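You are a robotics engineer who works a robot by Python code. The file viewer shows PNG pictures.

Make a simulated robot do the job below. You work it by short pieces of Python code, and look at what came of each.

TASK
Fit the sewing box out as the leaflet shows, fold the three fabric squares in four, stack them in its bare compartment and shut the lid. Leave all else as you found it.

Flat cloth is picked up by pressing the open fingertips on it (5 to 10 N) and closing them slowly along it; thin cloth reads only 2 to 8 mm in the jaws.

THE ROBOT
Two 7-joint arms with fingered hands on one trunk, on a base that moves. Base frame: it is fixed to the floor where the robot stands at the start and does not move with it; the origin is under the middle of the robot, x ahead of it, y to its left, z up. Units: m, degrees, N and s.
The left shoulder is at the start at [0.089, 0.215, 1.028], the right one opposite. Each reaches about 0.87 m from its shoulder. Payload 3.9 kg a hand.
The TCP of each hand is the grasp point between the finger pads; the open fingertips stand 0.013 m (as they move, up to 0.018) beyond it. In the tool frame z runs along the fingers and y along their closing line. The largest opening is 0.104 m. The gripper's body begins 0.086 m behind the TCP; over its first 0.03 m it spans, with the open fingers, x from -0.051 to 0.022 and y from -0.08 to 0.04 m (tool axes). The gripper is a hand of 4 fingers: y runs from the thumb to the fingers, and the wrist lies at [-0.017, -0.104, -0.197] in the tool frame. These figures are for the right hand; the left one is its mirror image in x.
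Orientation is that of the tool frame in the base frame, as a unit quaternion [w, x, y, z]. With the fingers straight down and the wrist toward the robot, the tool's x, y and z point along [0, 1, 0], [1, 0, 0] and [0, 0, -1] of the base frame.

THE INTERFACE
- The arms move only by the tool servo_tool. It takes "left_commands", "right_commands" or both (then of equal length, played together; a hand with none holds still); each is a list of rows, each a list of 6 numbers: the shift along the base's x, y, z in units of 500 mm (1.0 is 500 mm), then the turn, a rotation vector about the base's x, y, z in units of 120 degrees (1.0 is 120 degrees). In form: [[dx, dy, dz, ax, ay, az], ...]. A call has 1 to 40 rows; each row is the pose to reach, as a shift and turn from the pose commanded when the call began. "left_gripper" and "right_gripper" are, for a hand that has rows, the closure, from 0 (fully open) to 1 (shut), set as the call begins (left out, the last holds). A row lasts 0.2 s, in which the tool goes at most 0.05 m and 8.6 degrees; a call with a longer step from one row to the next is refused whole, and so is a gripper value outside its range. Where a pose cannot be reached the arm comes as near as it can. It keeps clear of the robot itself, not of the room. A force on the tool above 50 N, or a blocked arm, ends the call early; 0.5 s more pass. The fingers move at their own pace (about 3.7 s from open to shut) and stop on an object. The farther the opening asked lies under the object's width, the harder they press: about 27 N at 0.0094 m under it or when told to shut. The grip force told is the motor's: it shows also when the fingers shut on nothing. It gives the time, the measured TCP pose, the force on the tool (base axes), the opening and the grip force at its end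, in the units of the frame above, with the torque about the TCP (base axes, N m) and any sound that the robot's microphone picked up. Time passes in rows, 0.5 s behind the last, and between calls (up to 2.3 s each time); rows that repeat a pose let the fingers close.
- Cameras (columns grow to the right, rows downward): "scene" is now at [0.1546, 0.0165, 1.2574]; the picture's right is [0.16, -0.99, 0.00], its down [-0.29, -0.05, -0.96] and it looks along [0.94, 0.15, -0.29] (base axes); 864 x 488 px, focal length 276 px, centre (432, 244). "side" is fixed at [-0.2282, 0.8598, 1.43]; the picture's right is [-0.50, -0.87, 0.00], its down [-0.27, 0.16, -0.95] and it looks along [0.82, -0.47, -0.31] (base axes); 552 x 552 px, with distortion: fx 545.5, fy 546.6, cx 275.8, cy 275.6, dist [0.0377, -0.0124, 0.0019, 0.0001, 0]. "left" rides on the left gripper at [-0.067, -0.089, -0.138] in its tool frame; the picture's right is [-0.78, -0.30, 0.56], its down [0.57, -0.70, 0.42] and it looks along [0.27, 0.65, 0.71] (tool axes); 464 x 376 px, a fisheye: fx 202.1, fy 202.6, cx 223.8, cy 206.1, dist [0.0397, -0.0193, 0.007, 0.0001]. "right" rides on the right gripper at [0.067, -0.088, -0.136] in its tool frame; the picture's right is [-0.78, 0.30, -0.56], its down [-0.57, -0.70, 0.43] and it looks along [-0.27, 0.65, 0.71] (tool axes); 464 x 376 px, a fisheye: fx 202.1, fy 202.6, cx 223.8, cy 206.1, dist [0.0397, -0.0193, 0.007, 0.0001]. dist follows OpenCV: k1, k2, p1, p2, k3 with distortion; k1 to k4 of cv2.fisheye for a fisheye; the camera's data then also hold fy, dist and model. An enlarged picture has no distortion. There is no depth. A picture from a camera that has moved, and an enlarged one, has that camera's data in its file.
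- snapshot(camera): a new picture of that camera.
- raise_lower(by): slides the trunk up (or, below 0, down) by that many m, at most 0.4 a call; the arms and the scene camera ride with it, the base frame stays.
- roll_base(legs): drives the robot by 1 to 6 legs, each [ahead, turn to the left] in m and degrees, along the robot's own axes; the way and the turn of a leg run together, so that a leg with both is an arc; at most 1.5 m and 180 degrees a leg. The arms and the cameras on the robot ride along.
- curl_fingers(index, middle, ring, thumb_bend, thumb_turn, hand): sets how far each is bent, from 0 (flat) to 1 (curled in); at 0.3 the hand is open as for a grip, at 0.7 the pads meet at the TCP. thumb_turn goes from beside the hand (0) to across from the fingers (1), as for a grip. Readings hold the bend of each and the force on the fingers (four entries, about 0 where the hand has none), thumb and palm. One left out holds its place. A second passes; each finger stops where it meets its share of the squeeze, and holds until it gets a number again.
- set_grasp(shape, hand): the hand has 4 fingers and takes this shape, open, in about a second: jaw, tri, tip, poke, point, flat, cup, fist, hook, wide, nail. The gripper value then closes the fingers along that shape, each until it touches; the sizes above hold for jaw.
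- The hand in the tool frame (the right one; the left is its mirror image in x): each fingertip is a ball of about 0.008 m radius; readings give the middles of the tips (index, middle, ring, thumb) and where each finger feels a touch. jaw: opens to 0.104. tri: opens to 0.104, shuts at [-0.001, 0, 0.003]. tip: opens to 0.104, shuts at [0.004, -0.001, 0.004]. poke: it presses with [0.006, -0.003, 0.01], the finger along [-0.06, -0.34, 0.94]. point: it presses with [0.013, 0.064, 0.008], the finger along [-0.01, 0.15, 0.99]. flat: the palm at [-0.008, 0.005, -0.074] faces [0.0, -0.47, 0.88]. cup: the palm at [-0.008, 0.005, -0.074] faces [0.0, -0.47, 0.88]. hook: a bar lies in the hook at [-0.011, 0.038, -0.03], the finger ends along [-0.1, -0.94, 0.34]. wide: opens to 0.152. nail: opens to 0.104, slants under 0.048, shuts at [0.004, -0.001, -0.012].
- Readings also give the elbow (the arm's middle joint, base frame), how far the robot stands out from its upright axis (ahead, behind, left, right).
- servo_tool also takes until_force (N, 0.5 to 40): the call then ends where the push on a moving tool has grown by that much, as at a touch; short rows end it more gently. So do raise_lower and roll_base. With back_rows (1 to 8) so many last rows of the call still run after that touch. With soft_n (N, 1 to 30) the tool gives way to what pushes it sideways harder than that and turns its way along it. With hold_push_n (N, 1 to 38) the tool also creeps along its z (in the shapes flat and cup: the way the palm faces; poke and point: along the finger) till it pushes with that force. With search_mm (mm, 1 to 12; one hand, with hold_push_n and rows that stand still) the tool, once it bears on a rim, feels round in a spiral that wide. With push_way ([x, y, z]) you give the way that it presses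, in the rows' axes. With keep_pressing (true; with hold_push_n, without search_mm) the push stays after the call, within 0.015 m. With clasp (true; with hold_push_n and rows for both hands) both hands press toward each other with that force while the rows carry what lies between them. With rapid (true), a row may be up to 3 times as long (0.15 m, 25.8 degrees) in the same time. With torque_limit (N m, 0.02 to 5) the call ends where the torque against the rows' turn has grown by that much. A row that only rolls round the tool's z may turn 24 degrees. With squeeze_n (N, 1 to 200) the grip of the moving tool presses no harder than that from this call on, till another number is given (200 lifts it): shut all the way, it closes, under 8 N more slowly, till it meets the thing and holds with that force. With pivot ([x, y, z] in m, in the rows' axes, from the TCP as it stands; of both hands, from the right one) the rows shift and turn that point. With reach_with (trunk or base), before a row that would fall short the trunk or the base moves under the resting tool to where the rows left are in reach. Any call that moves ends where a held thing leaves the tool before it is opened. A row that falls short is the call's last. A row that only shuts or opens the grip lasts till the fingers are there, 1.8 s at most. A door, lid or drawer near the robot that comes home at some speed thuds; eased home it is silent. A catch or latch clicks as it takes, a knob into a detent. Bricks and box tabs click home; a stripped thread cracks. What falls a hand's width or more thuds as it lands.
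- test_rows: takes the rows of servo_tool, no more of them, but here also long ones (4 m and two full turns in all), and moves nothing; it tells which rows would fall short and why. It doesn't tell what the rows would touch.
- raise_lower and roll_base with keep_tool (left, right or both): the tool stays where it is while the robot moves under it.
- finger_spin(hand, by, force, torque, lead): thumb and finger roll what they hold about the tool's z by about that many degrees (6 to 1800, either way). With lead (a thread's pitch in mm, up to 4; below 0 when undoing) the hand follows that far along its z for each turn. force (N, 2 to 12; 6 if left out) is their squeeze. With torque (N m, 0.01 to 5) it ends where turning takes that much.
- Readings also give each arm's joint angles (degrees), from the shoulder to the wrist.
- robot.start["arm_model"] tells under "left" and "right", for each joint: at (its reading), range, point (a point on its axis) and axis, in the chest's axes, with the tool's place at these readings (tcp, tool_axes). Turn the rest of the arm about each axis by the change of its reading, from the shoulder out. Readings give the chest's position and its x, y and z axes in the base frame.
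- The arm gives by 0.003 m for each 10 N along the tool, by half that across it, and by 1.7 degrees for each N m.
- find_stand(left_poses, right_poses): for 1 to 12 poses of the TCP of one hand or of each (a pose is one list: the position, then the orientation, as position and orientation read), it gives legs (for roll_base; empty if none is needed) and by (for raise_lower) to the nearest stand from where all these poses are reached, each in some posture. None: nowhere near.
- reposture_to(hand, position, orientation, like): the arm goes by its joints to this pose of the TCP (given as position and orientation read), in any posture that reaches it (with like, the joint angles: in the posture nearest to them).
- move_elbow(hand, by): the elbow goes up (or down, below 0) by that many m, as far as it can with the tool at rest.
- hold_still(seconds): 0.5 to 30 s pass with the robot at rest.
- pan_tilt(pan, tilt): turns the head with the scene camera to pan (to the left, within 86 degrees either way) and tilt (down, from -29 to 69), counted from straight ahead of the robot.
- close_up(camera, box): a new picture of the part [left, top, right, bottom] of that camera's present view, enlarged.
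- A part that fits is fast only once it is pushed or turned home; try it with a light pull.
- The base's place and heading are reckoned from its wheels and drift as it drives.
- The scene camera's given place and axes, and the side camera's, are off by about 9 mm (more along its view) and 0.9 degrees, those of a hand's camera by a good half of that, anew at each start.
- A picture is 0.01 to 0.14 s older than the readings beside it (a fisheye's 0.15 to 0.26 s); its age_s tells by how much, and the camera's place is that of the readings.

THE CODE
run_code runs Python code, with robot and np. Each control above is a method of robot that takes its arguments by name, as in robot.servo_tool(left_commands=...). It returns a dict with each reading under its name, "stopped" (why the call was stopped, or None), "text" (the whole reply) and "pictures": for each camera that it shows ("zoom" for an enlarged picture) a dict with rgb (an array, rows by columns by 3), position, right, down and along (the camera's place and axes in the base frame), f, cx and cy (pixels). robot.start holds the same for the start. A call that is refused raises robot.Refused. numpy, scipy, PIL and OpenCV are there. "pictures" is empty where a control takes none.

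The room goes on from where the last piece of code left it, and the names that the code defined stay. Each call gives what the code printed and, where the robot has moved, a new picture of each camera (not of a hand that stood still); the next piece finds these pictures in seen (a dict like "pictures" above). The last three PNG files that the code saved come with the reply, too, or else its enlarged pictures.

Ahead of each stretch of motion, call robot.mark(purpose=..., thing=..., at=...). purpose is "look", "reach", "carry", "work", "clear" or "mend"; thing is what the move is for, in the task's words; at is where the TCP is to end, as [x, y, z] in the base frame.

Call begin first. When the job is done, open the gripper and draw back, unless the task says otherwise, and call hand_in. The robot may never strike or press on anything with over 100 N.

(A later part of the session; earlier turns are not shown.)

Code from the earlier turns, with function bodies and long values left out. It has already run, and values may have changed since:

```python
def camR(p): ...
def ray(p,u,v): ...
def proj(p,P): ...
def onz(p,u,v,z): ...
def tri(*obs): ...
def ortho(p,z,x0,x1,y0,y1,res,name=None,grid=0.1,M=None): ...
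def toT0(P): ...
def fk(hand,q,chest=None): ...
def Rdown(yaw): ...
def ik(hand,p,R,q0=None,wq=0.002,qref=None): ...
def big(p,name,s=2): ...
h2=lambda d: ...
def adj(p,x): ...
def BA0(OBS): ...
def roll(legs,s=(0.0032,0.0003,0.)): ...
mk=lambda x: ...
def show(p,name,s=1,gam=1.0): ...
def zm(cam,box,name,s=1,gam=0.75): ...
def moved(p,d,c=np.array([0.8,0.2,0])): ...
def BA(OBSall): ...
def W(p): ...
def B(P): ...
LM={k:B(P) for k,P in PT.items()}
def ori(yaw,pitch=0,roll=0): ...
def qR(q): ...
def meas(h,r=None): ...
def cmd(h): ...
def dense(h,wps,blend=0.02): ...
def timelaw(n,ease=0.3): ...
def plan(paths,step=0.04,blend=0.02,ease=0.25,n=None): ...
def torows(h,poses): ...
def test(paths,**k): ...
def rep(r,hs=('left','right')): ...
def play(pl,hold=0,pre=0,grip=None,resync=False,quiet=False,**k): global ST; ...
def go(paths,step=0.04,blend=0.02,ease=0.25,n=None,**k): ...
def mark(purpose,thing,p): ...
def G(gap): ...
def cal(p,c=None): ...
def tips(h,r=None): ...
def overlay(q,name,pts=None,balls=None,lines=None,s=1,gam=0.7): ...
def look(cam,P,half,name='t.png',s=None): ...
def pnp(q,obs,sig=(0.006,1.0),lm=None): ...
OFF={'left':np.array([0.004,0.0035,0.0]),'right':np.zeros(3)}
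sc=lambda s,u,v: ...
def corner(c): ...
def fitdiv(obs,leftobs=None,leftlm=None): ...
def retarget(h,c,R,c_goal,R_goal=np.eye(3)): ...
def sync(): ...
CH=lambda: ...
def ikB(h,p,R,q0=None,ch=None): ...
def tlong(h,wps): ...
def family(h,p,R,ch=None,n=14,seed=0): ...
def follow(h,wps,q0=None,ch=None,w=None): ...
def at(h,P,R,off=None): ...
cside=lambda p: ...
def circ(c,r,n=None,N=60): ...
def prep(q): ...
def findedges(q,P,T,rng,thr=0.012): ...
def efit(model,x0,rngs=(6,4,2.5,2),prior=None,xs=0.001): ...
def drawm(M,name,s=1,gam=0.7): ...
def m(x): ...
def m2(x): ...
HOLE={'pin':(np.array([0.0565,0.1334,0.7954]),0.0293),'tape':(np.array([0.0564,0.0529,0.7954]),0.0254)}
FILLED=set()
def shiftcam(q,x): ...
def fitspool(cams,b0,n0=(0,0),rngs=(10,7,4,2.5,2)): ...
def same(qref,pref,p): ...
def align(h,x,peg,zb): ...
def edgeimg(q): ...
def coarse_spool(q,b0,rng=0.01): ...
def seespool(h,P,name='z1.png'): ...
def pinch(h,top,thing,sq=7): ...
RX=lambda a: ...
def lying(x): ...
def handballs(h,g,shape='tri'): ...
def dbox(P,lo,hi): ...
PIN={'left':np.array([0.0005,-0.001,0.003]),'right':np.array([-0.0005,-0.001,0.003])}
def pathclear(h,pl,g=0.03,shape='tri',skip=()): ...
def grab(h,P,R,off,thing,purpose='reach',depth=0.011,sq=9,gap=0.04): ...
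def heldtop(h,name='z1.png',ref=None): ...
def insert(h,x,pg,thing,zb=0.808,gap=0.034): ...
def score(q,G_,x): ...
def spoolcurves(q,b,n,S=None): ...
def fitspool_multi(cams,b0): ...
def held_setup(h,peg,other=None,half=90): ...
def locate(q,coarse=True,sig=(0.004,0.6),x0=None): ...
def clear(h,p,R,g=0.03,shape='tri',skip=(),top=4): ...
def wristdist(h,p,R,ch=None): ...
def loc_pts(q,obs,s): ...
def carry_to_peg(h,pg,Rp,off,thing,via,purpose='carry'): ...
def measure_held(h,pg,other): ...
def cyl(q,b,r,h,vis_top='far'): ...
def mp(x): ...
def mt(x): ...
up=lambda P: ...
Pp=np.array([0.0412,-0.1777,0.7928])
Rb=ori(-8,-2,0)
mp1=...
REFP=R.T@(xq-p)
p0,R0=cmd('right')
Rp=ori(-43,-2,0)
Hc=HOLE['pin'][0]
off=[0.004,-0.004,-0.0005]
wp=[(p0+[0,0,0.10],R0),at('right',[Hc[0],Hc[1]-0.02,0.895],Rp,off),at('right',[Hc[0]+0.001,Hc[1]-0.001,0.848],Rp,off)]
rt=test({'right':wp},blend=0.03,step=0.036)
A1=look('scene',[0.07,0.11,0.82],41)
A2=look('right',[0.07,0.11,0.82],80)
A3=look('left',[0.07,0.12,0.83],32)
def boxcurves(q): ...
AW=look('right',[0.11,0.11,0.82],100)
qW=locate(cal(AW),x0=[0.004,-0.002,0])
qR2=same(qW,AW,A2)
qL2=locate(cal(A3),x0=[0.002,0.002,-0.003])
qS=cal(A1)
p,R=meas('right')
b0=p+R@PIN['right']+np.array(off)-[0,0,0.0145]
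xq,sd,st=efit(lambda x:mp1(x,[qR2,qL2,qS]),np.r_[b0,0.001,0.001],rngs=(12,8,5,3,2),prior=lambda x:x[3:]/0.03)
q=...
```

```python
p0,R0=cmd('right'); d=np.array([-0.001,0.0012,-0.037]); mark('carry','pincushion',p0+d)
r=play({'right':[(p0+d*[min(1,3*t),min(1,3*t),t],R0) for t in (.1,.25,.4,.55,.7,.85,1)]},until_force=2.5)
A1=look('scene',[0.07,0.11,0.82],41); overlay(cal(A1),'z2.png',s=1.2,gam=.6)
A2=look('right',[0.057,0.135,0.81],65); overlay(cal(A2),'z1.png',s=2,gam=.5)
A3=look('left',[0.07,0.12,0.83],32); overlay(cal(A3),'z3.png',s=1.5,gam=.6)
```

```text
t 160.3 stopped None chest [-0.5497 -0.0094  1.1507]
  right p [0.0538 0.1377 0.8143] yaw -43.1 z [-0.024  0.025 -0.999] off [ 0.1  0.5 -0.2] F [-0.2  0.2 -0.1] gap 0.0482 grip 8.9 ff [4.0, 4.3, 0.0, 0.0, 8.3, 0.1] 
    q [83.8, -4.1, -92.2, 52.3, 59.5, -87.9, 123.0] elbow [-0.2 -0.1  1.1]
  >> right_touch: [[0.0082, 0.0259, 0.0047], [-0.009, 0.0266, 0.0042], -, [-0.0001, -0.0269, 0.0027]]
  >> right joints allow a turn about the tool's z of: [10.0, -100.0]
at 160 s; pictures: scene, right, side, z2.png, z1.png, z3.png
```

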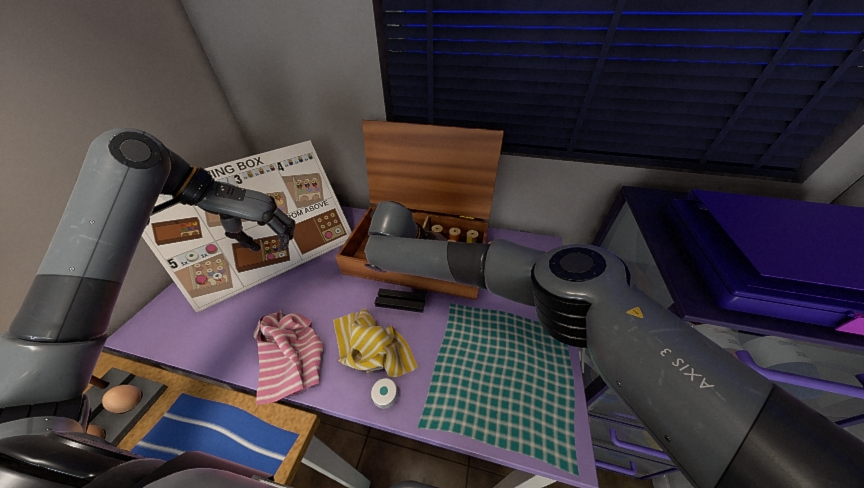

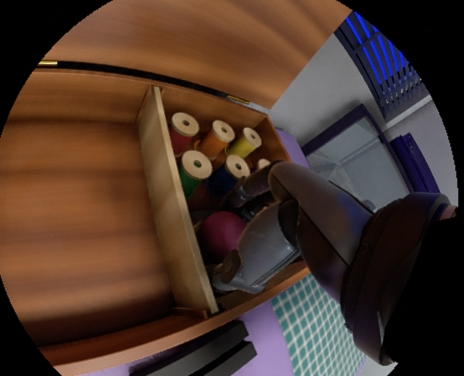

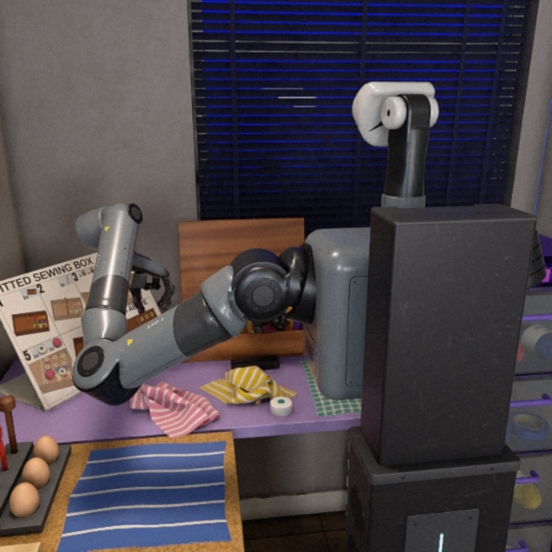

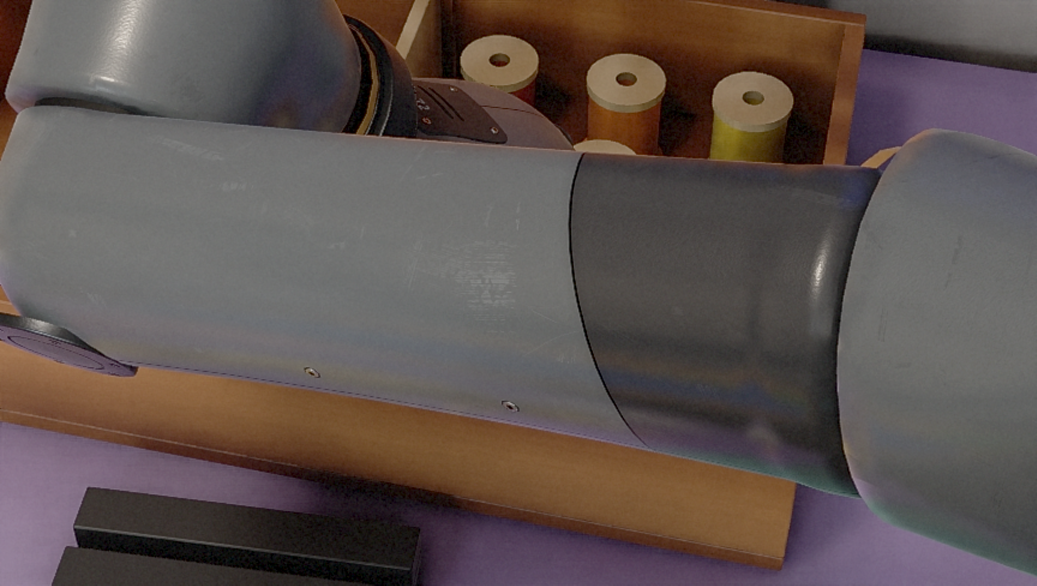

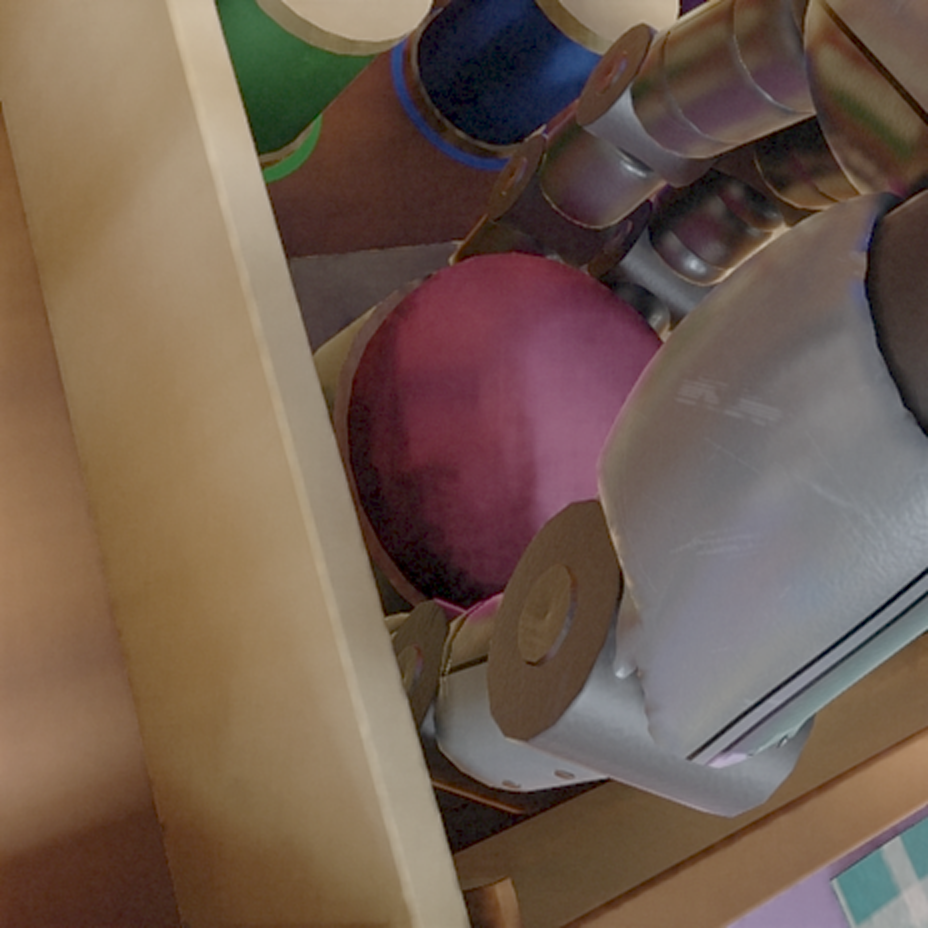

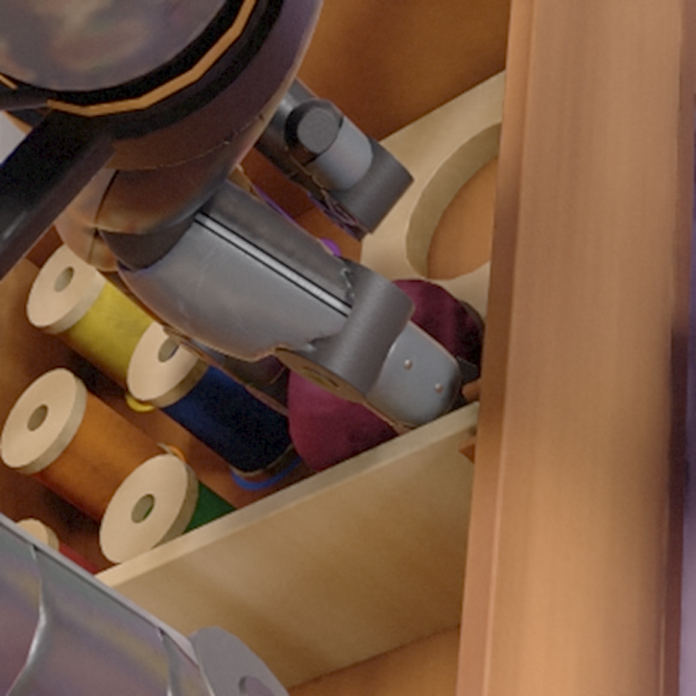

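```python
p0,R0=cmd('right'); d=np.array([0,0,-0.009]); mark('carry','pincushion',p0+d)
r=play({'right':[(p0+d*t,R0) for t in (.25,.5,.75,1)]},until_force=2); print(r['right_fingertips'],r['right_wrist_torque'])
```

```text
resync right was off [-0.0002  0.0004  0.007 ]
t 161.4 stopped stopped in row 3 (right hand): the force on the tool changed by as much as was asked; the commanded pose now lies on the row's line, as far along as the tool got chest [-0.5501 -0.0096  1.1507]
  right p [0.0535 0.1376 0.8125] yaw -43.1 z [-0.024  0.025 -0.999] off [0. 0. 0.] F [-0.3 -0.4  0.6] gap 0.0482 grip 9.0 ff [4.6, 4.4, 0.1, 0.0, 8.4, 0.1] 
    q [83.7, -4.3, -92.5, 52.0, 59.6, -87.6, 123.1] elbow [-0.2 -0.1  1.1]
  >> right_touch: [[0.0073, 0.0271, 0.0046], [-0.0088, 0.0263, 0.0041], -, [-0.0011, -0.0266, 0.0027]]
  >> right joints allow a turn about the tool's z of: [10.0, -100.0]
  >> stopped in row 3 (right hand): the force on the tool changed by as much as was asked; the commanded pose now lies on the row's line, as far along as the tool got
[[0.0102, 0.0312, 0.0047], [-0.0106, 0.0321, 0.0041], [-0.0304, -0.0058, -0.0633], [-0.0004, -0.0335, 0.0033]] [-0.02, 0.0, 0.01]
at 161 s; pictures: scene, side
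```

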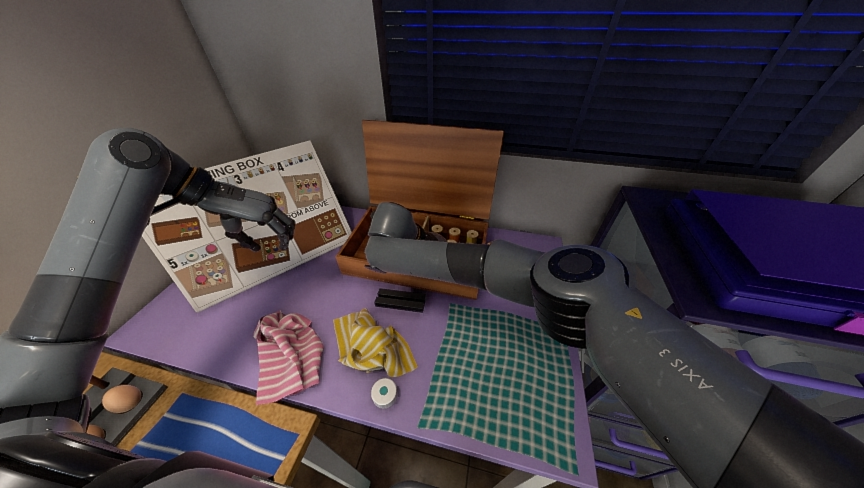

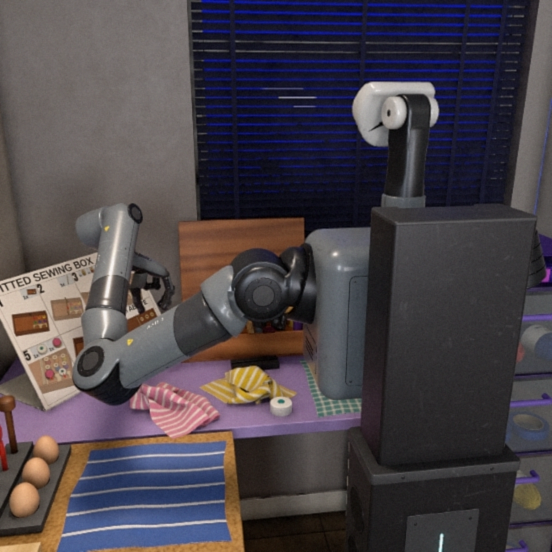

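```python
AW=look('right',[0.11,0.13,0.82],110); A2=look('right',[0.057,0.135,0.81],55)
def extra(q):
    out=[]
    for a,b in [([0.0985,0.16,0.7954],[0.0985,0.12,0.7954]),([0.0,0.19,0.848],[0.0,0.10,0.848])]:
        P=np.linspace(a,b,20); out.append((q,P,np.tile((P[1]-P[0])/np.linalg.norm(P[1]-P[0]),(20,1)),np.ones(20,bool)))
    return out
FILLED={'pin','tape'}
qW=locate(cal(AW),x0=[0.002,-0.002,0.001]); FILLED=set(); qn=same(qW,AW,A2)
def rim(x,q):
    P,rad,T=circ(x[:3],0.0278,N=120); d=q['position']-P; d/=np.linalg.norm(d,axis=1)[:,None]; uv=proj(q,P); return [(q,P,T,(np.sum(d*rad,1)>-0.1))]
xr,sd,st=efit(lambda x:rim(x,qn),np.array([0.0565,0.1334,0.814]),rngs=(10,6,4,2),prior=lambda x:[(x[2]-0.8135)/0.001]); print('rim centre',xr,sd*1000,st)
drawm(rim(xr,qn)+boxcurves(qn)+extra(qn),'z1.png',2,gam=.5); drawm(boxcurves(qW)+extra(qW),'z2.png',2,gam=.6)
xq2,sd,st=efit(lambda x:mp1(x,[qR2]),np.r_[xq],rngs=(4,3,2),prior=lambda x:np.r_[x[3:]/0.02,(x[2]-0.8345)/0.001]); print('earlier, hand camera only',xq2[:3],np.degrees(xq2[3:]),sd*1000,st)
```

```text
cam shift [ 2.5 -0.1 -1. ] [ 0.33 -0.22  0.39] (530, 0.26, 0.96)
rim centre [0.0565 0.1299 0.8109] [0.1348 0.365  0.6998] (32, 0.41, 0.75)
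earlier, hand camera only [0.0561 0.1328 0.8398] [-0.3716 -0.0981] [0.1788 0.4004 0.909  7.1275 5.5281] (42, 0.15, 0.93)
at 161 s; pictures: z1.png, z2.png
```

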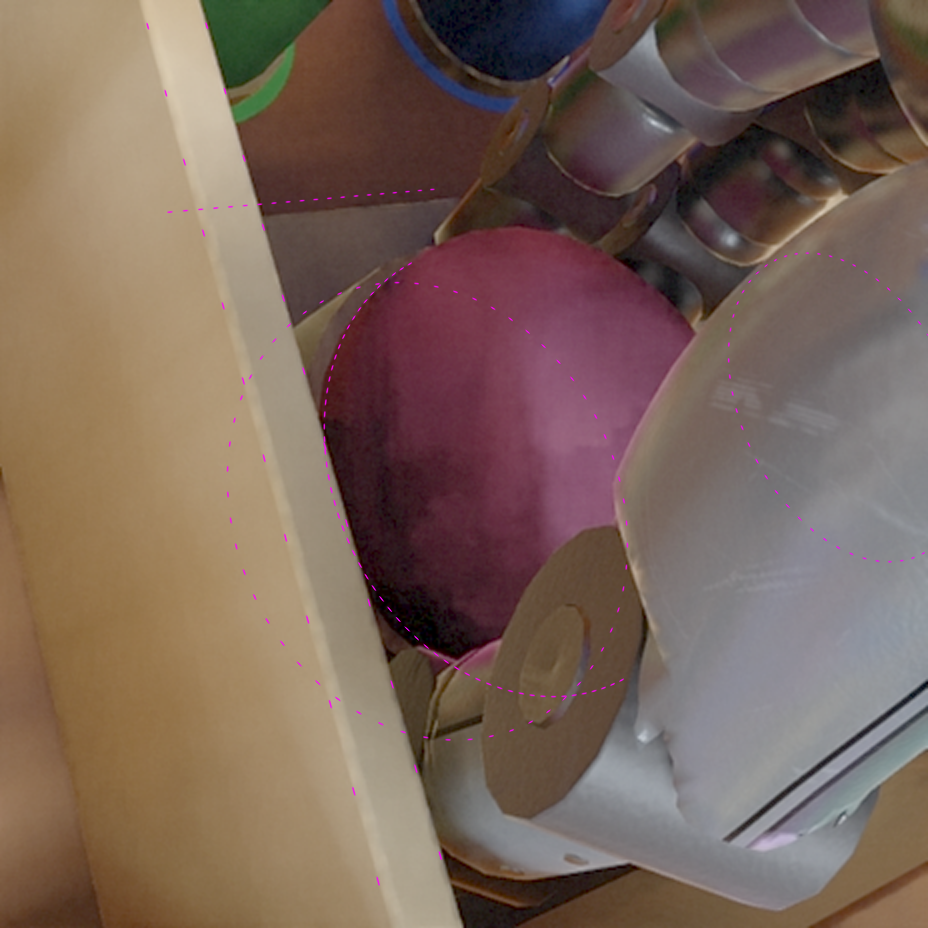

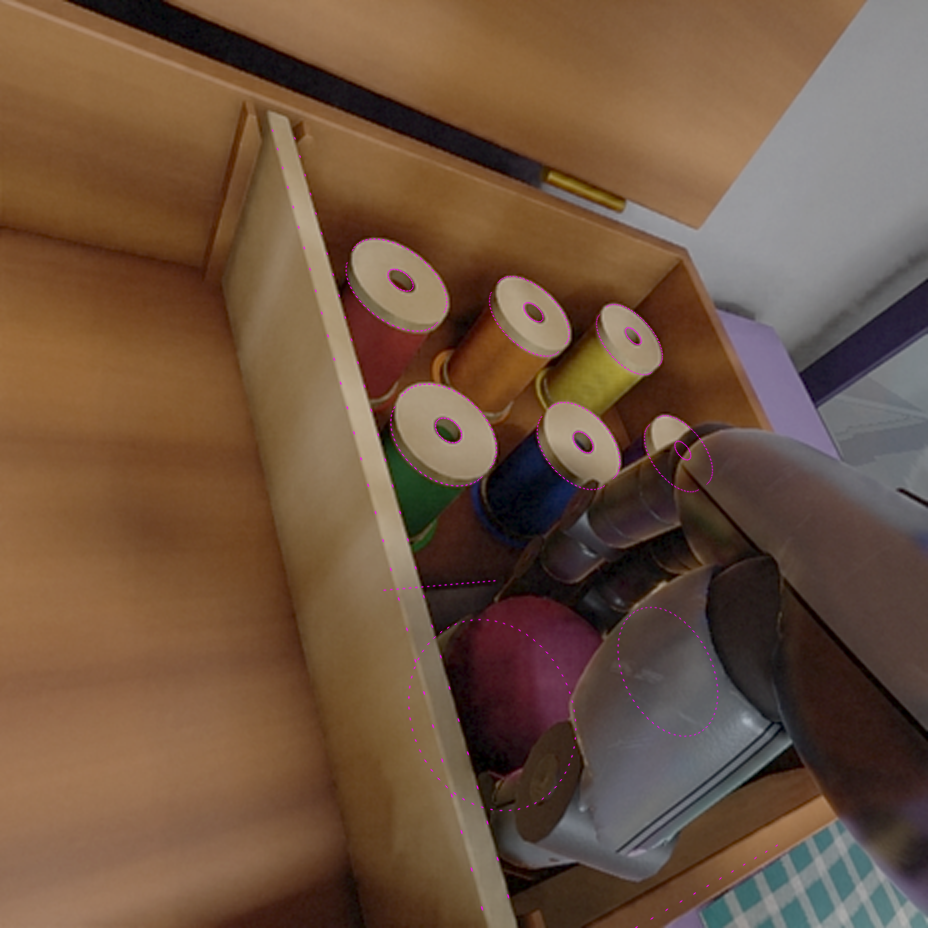

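```python
mark('carry','pincushion',cmd('right')[0]-[0,0,0.004])
r=play({'right':[cmd('right')]*3},hold_push_n=3,search_mm=3,resync=True); print(r['right_fingertips'])
```

```text
resync right was off [ 0.0002 -0.0011 -0.0012]
t 178.4 stopped None chest [-0.5506 -0.0093  1.1509]
  right p [0.0537 0.1366 0.8113] yaw -43.1 z [ 0.004  0.008 -1.   ] off [0. 0. 0.] F [-0.7  0.1  2. ] gap 0.0482 grip 8.8 ff [3.8, 6.5, 0.1, 0.1, 8.6, 0.1] 
    q [82.3, -4.9, -91.8, 51.8, 56.1, -88.8, 123.6] elbow [-0.2  -0.1   1.09]
  >> left_mean force: [-0.31, -0.22, 0.0]
  >> right_mean force: [-0.55, 0.0, 1.45]
  >> right_touch: [[0.0083, 0.0273, 0.0045], [-0.0111, 0.0273, 0.0072], -, [0.0005, -0.0287, 0.0028]]
  >> right joints allow a turn about the tool's z of: [10.0, -100.0]
  >> the right tool went since the first touch: [-0.0001, -0.001, -0.0012]
[[0.0102, 0.0312, 0.0047], [-0.0105, 0.0311, 0.0043], [-0.0295, -0.0034, -0.0644], [-0.0004, -0.0335, 0.0033]]
at 178 s; pictures: scene, side
```

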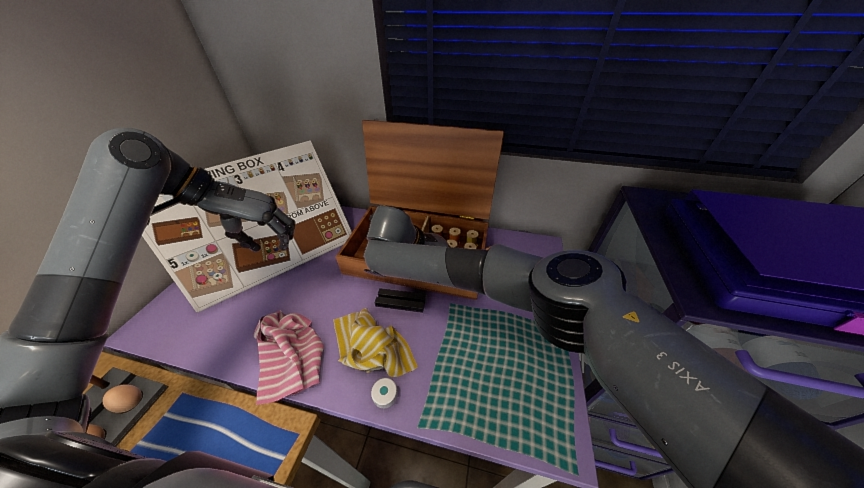

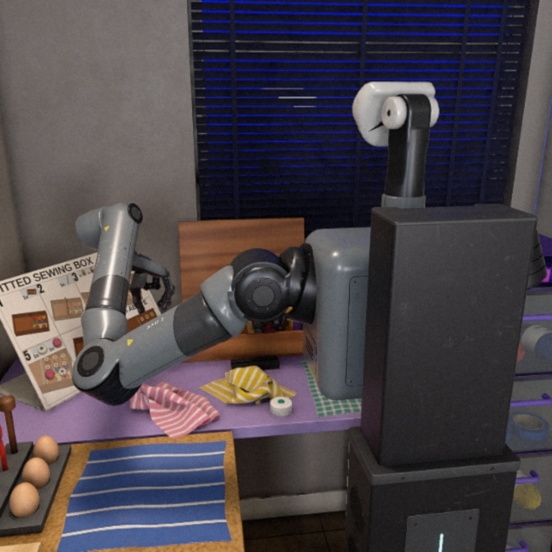

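```python
sync(); p0,R0=cmd('right'); mark('clear','pincushion',p0+[0,0,0.001])
r=play({'right':[(p0+[0,0,0.0008],R0)]*2},grip={'right':G(0.059)})
A2=look('right',[0.057,0.135,0.81],55); overlay(cal(A2),'z1.png',s=2,gam=.5)
A3=look('left',[0.07,0.12,0.83],32); overlay(cal(A3),'z3.png',s=1.5,gam=.6)
```

```text
t 179.5 stopped None chest [-0.55   -0.0095  1.1506]
  right p [0.0543 0.1357 0.8112] yaw -43.1 z [ 0.002  0.008 -1.   ] off [ 0.7 -0.8 -0.9] F [-0.3  0.3  0.4] gap 0.0607 grip 0.1 ff [0.0, 0.4, 0.0, 0.2, 0.0, 0.1] 
    q [83.4, -4.5, -93.2, 52.4, 58.1, -88.1, 124.2] elbow [-0.2 -0.1  1.1]
  >> right_touch: [-, [-0.0151, 0.0364, 0.0129], -, -]
  >> right joints allow a turn about the tool's z of: [10.0, -100.0]
at 180 s; pictures: scene, right, side, z1.png, z3.png
```

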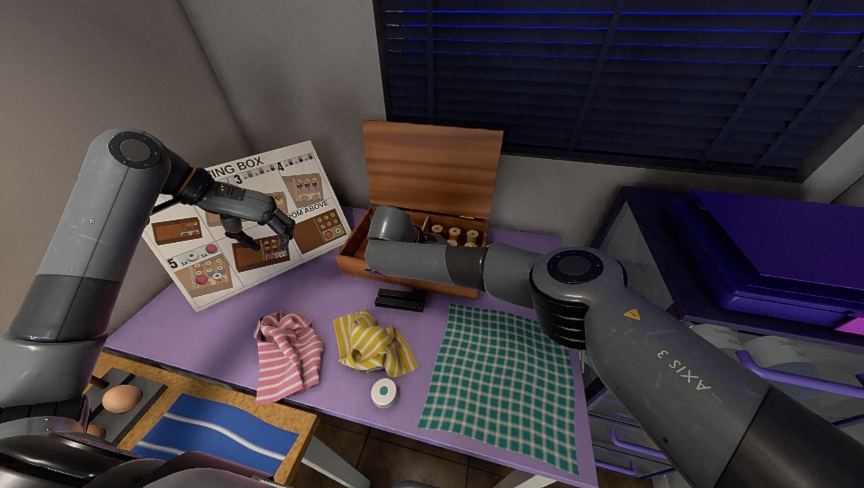

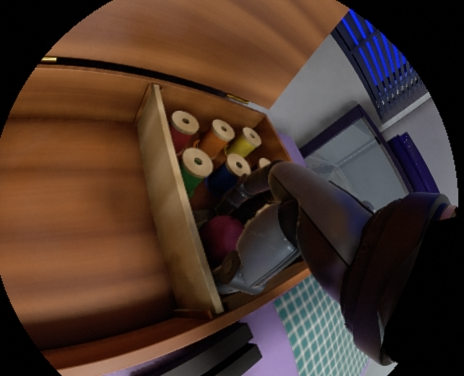

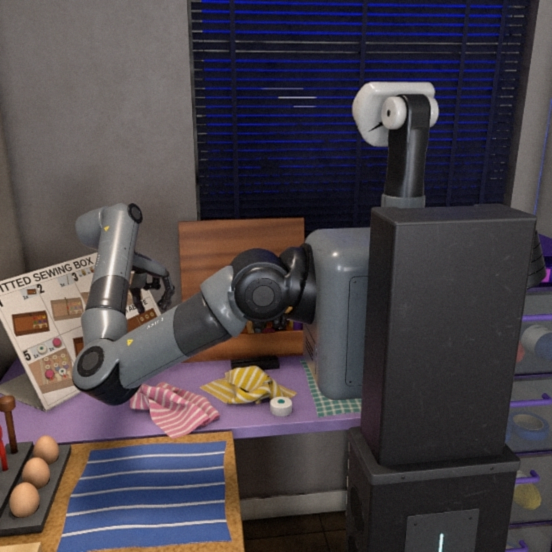

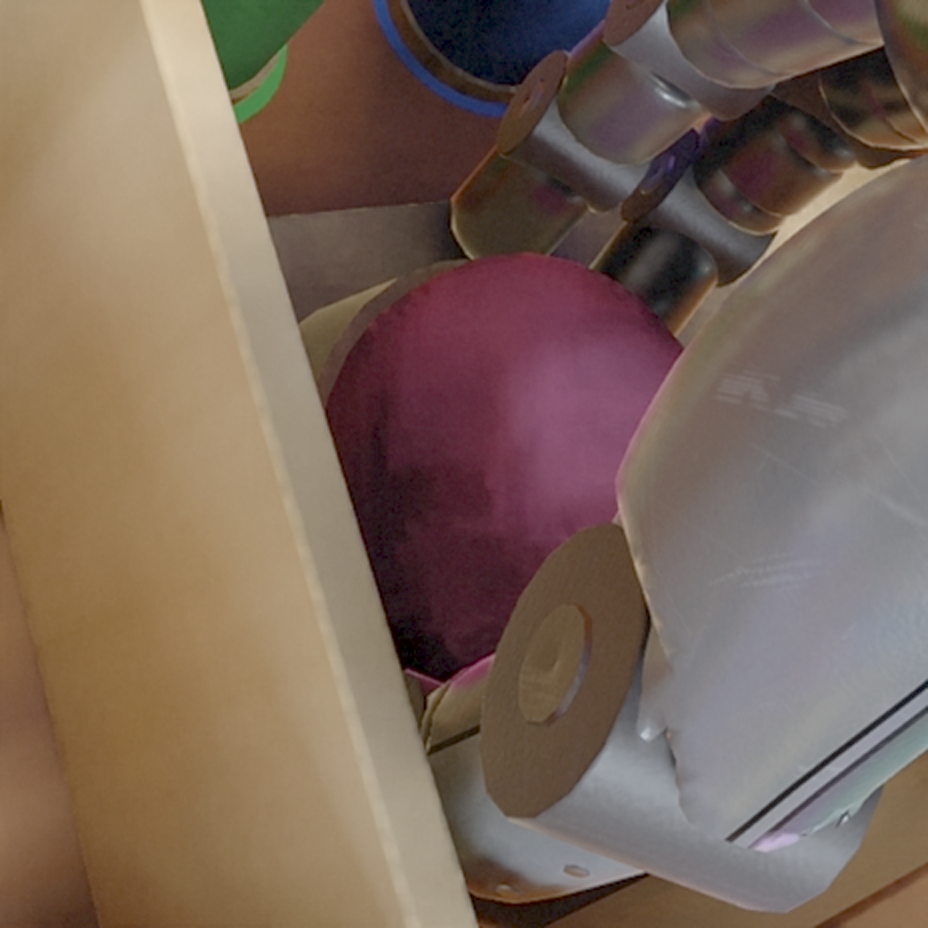

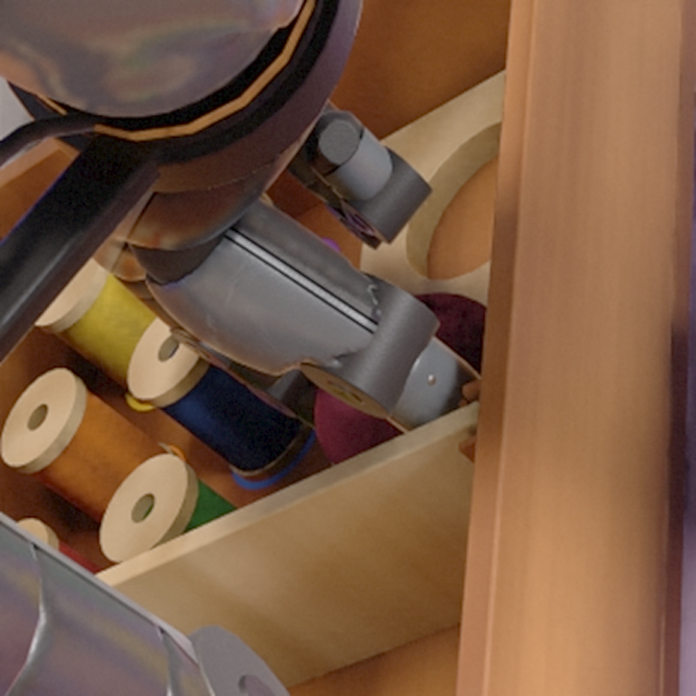

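```python
Pt=np.array([-0.2613,0.1453,0.7945]); Rt=ori(80,-2,0); p0,R0=cmd('right'); offt=[0.002,-0.003,0.0]
wp=[(p0+[0.001,-0.001,0.085],R0),at('right',Pt+[0.06,0,0.12],ori(55,-2,0),offt),at('right',Pt+[0,0,0.085],Rt,offt),at('right',Pt+[0,0,0.03],Rt,offt)]
pathclear('right',plan({'right':wp},blend=0.03)['right'],0.06); follow('right',wp); rt=test({'right':wp},blend=0.03); assert 'every row' in rt['text']
mark('reach','tape measure',wp[-1][0]); r=go({'right':wp},blend=0.03,grip={'right':G(0.062)})
A1=look('scene',[0.07,0.11,0.82],41); overlay(cal(A1),'z1.png',s=1.2,gam=.6)
A3=look('left',[0.07,0.12,0.81],32); overlay(cal(A3),'z2.png',s=1.5,gam=.6)
A2=look('right',Pt,60); overlay(cal(A2),'z3.png',LM,tips('right'),s=1.5,gam=.7)
```

```text
{'front': (-5, 2, 0), 'div': (-4, 2, 0), 'floor': (20, 0, 0), 'table': (28, 0, 0), 'rwall': (78, 17, 3), 'wood': (80, 14, 26)}
    [0.05 0.14 0.82] [ 84.  -4. -93.  54.  58. -89. 124.] 0.0 elbow [-0.2 -0.1  1.1]
    [0.05 0.14 0.87] [ 88.   0. -89.  60.  60. -94. 124.] 0.0 elbow [-0.19 -0.12  1.13]
    [0.02 0.14 0.9 ] [ 89.  11. -87.  81.  57. -94. 121.] 0.0 elbow [-0.17 -0.16  1.15]
    [-0.04  0.14  0.9 ] [ 89.  20. -88. 101.  52. -88. 113.] 0.0 elbow [-0.17 -0.21  1.16]
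    [-0.09  0.14  0.91] [ 89.  27. -90. 114.  48. -80. 103.] 0.0 elbow [-0.17 -0.24  1.17]
    [-0.15  0.15  0.91] [ 89.  31. -91. 124.  45. -70.  91.] 0.0 elbow [-0.17 -0.26  1.18]
    [-0.2   0.15  0.92] [ 90.  34. -91. 131.  46. -60.  76.] 0.0 elbow [-0.17 -0.28  1.18]
    [-0.25  0.15  0.89] [ 89.  34. -96. 133.  44. -49.  62.] 0.0 elbow [-0.17 -0.28  1.18]
    [-0.26  0.15  0.84] [  84.   31. -101.  130.   38.  -45.   58.] 0.0 elbow [-0.17 -0.27  1.15]
    [-0.26  0.15  0.83] [  82.   30. -103.  128.   35.  -45.   58.] 0.0 elbow [-0.17 -0.27  1.13]
27 rows: every row is in reach
right fingertips at the last pose, as now bent (base frame): [[0.689, 0.37, 0.821], [0.707, 0.359, 0.821], [0.702, 0.316, 0.891], [0.657, 0.3, 0.825]]
t 185.3 stopped None chest [-0.5498 -0.0095  1.1541]
  right p [-0.2636  0.149   0.8264] yaw 79.9 z [-0.    -0.034 -0.999] off [-0.  -0.4 -1.1] F [-0.1  0.3  0. ] gap 0.0638 grip 0.0 ff [0.0, 0.0, 0.0, 0.1, 0.0, 0.0] 
    q [83.0, 29.7, -104.3, 127.9, 33.3, -44.0, 60.1] elbow [-0.17 -0.27  1.14]
  >> right joints allow a turn about the tool's z of: [50.0, -30.0]
at 185 s; pictures: scene, right, side, z1.png, z2.png, z3.png
```

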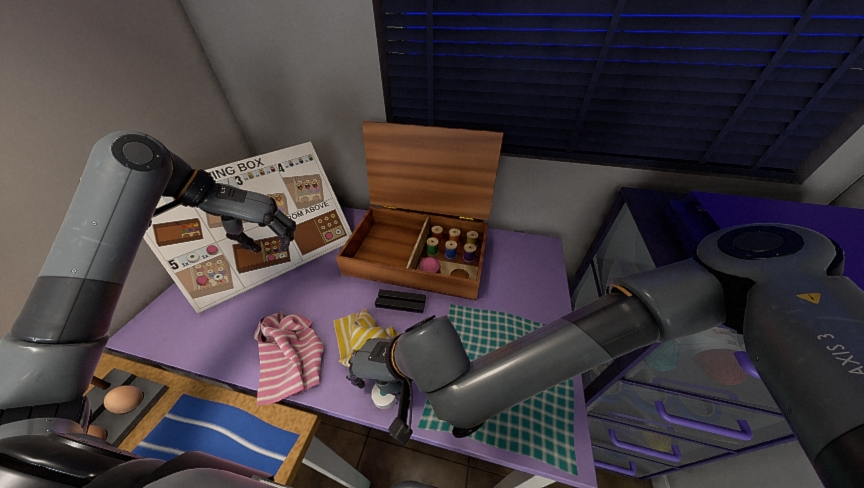

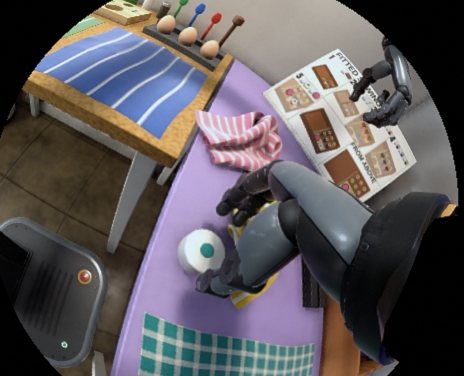

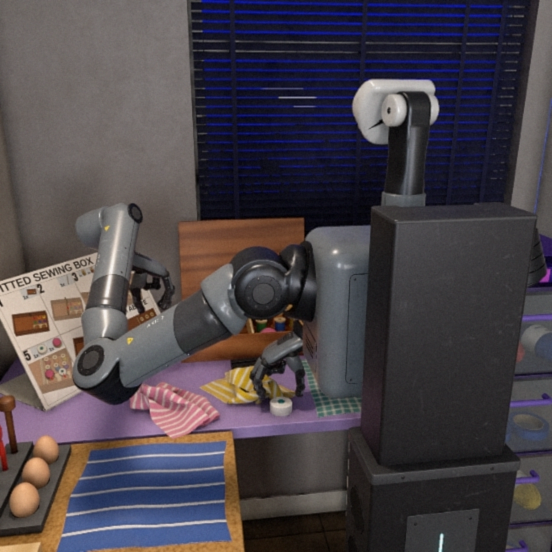

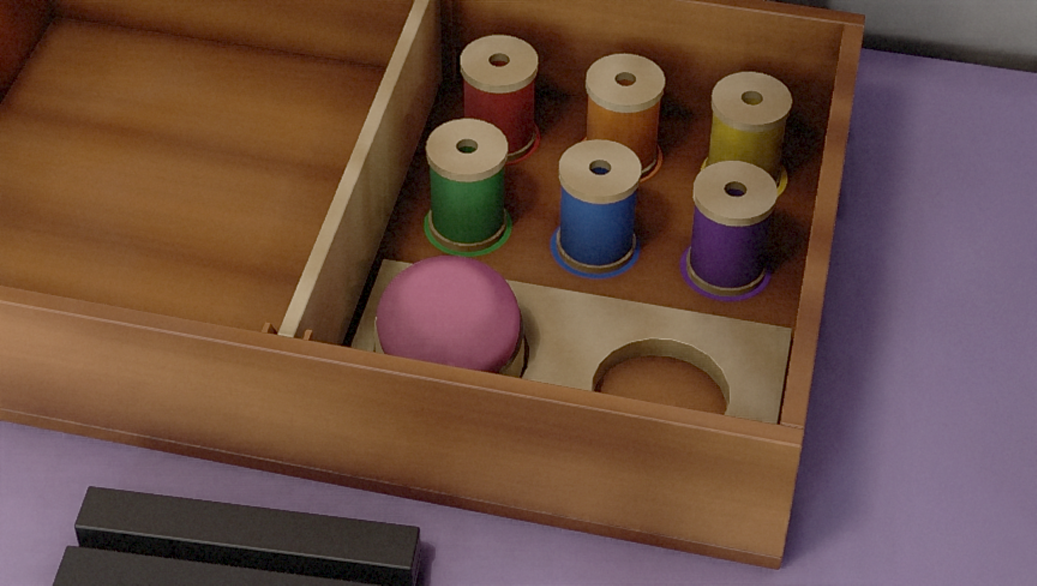

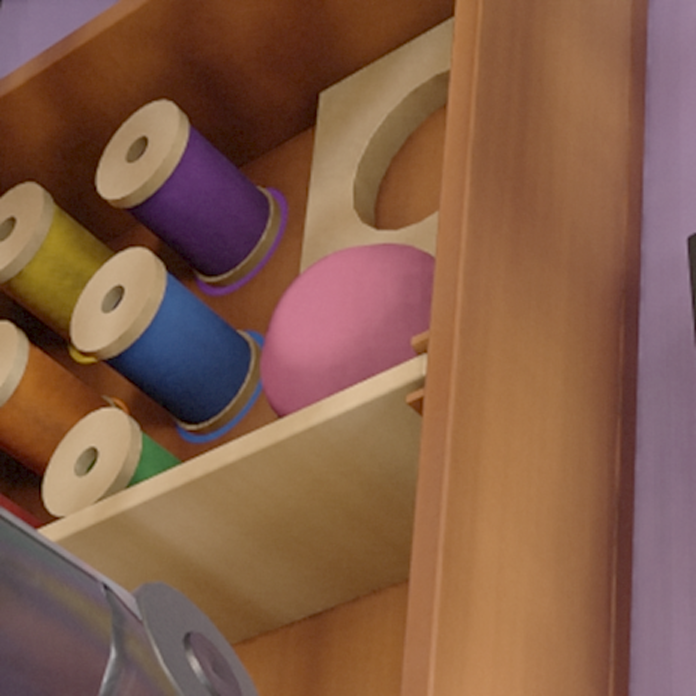

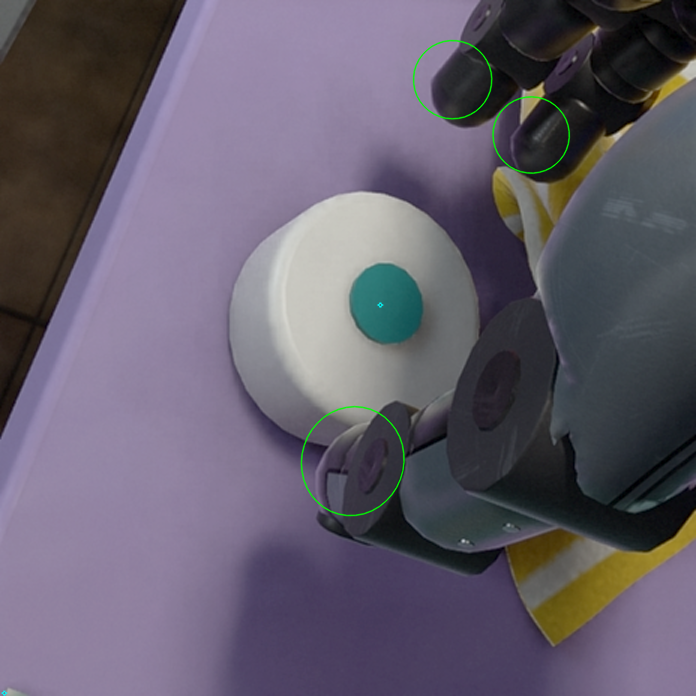

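```python
qS=cal(A1); drawm(mp1(np.array([0.0565,0.1334,0.7853]),[qS]),'z1.png',1.5,gam=.6)
q=cal(A2)
def mt1(x,cams):
    out=[]; n=np.array([x[3],x[4],1.]) if len(x)>3 else np.array([0,0,1.]); n=n/np.linalg.norm(n)
    for q in cams:
        for hh,rr,vis in((0.0204,0.0238,'far'),(0.001,0.0238,'near'),(0.0219,0.008,'all')):
            P,rad,T=circ(x[:3]+hh*n,rr,n); d=q['position']-P; d/=np.linalg.norm(d,axis=1)[:,None]; c=np.sum(d*rad,1); out.append((q,P,T,{'far':c<0,'near':c>0,'all':c<9}[vis]))
    return out
xq,sd,st=efit(lambda x:mt1(x,[q]),np.array([-0.2605,0.1453,0.7783]),rngs=(8,5,3,2)); print(xq,sd*1000,st); drawm(mt1(xq,[q]),'z2.png',1.2)
p,R=meas('right'); offt=np.array([-0.2613,0.1453,0.7783])-xq+R@[-0.003,0,0]; print(offt)
A3=look('side',Pt+[0,0,0.02],46); overlay(cside(A3),'z3.png',{},tips('right'),s=1.5,gam=.6)
```

```text
[-0.261   0.1456  0.7795] [0.1341 0.1217 0.3253] (108, 0.33, 0.88)
[ 0.0026 -0.0009 -0.0011]
at 185 s; pictures: z1.png, z2.png, z3.png
```

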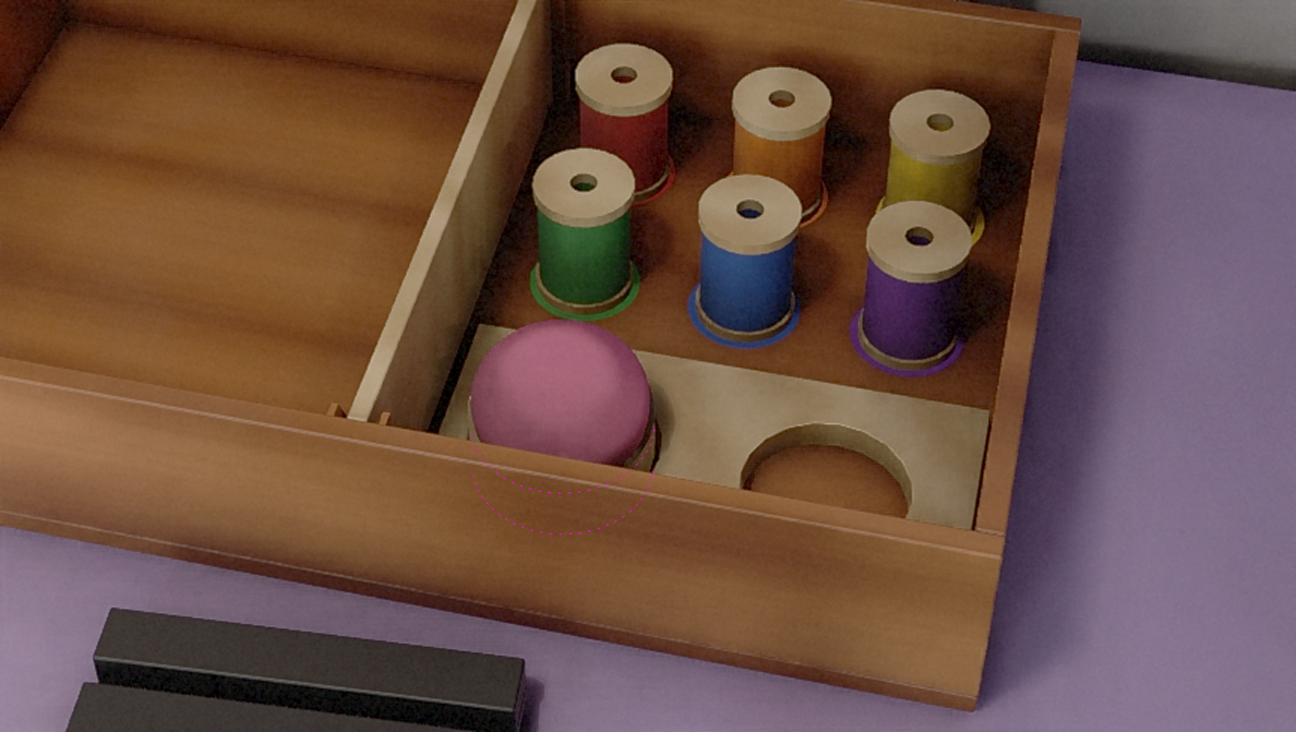

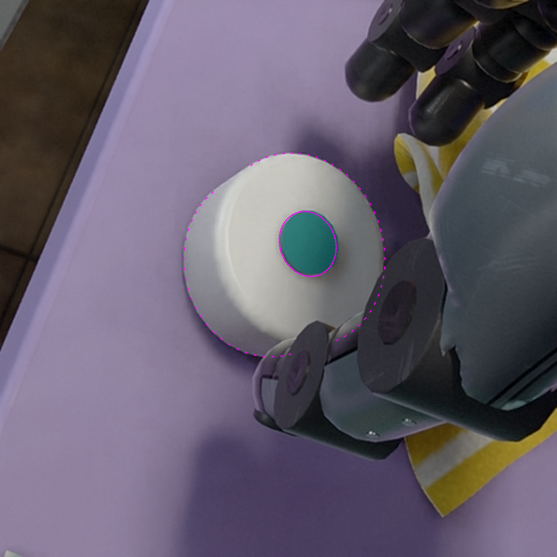

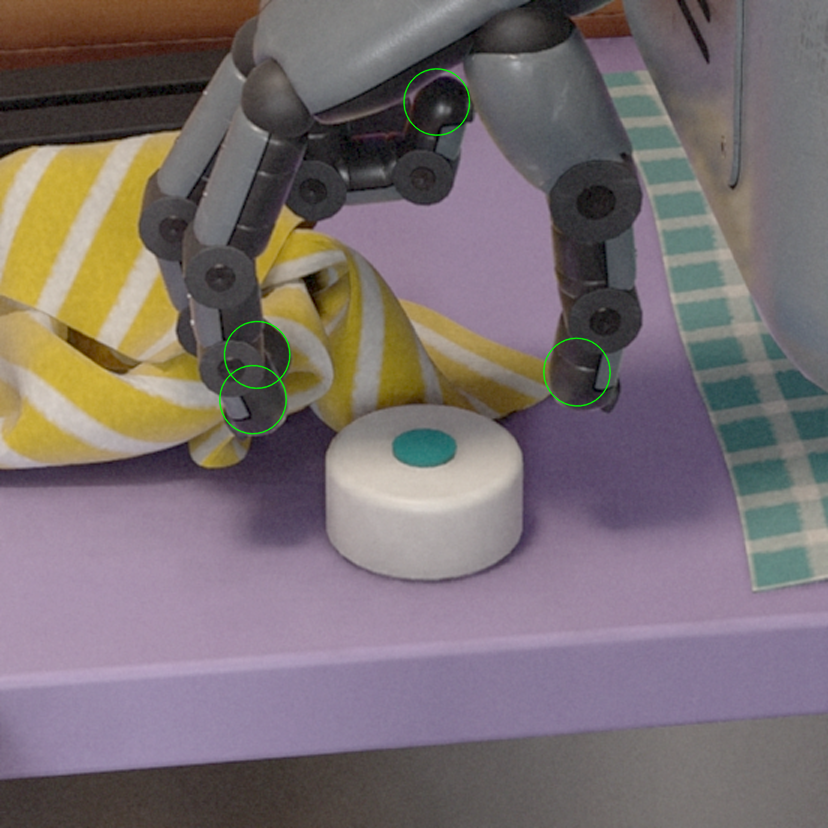

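```python
FILLED={'pin'}
r=grab('right',[-0.2613,0.1453,0.7945],Rt,[0.0024,-0.001,-0.0007],'tape measure',depth=0.0,sq=9,gap=0.058)
ff=r['right_finger forces']; assert min(ff[0],ff[1],ff[4])>1.0
p0,R0=cmd('right'); Rp=ori(43,-2,0); Hc=HOLE['tape'][0]; off=[0.0025,-0.003,-0.0005]
wp=[(p0+[0,0,0.08],R0),at('right',[Hc[0]-0.09,Hc[1]+0.025,0.895],ori(52,-2,0),off),at('right',[Hc[0],Hc[1],0.89],Rp,off),at('right',[Hc[0]+0.001,Hc[1]+0.001,0.835],Rp,off)]
pathclear('right',plan({'right':wp},blend=0.03)['right'],0.044); rt=test({'right':wp},blend=0.03,step=0.036); assert 'every row' in rt['text']
mark('carry','tape measure',wp[-1][0]); r=go({'right':wp},blend=0.03,step=0.036)
A1=look('scene',[0.07,0.11,0.82],41); overlay(cal(A1),'z2.png',s=1.2,gam=.6)
A2=look('right',[0.06,0.07,0.81],70); overlay(cal(A2),'z1.png',s=2,gam=.6)
A3=look('left',[0.06,0.07,0.82],32); overlay(cal(A3),'z3.png',s=1.5,gam=.6)
```

```text
t 188.3 stopped None chest [-0.5499 -0.0094  1.1541]
  right p [-0.2635  0.1474  0.7979] yaw 79.8 z [-0.    -0.034 -0.999] off [ 0.5 -0.4 -1. ] F [-0.1  0.4 -0.2] gap 0.0392 grip 8.9 ff [4.5, 4.3, 0.0, 0.1, 8.6, 0.0] 
    q [78.9, 28.4, -106.3, 124.8, 28.8, -43.2, 59.9] elbow [-0.17 -0.27  1.12]
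  >> left_mean force: [-0.31, -0.3, 0.08]
  >> right_mean force: [-0.03, 0.24, 0.01]
  >> right_touch: [[0.0071, 0.0222, 0.0035], [-0.0076, 0.0206, 0.0038], -, [0.0009, -0.0227, 0.0038]]
  >> right joints allow a turn about the tool's z of: [50.0, -40.0]
[[0.0087, 0.0269, 0.0034], [-0.0105, 0.0253, 0.004], [-0.0298, -0.0075, -0.0608], [-0.0002, -0.0296, 0.0039]]
{'front': (8, 1, 14), 'rwall': (13, 1, 14), 'table': (16, 13, 0), 'floor': (39, 13, 14), 'div': (74, 17, 8), 'wood': (75, 14, 0)}
17 rows: every row is in reach
right fingertips at the last pose, as now bent (base frame): [[0.962, 0.147, 0.833], [0.968, 0.128, 0.833], [0.946, 0.1, 0.899], [0.913, 0.119, 0.836]]
t 192.2 stopped None chest [-0.5497 -0.0097  1.1512]
  right p [0.0557 0.0577 0.8379] yaw 43.1 z [-0.026 -0.023 -0.999] off [ 0.4 -0.3 -0.6] F [-0.1 -0.  -0.2] gap 0.0392 grip 8.7 ff [5.1, 3.8, 0.0, 0.0, 8.1, 0.0] 
    q [86.7, 37.9, -100.9, 94.1, 60.6, -34.4, 51.4] elbow [-0.17 -0.3   1.17]
  >> right_touch: [[0.0069, 0.0217, 0.0042], [-0.0078, 0.0215, 0.004], -, [0.0004, -0.0227, 0.003]]
  >> right joints allow a turn about the tool's z of: [120.0, -10.0]
at 192 s; pictures: scene, right, side, z2.png, z1.png, z3.png
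```

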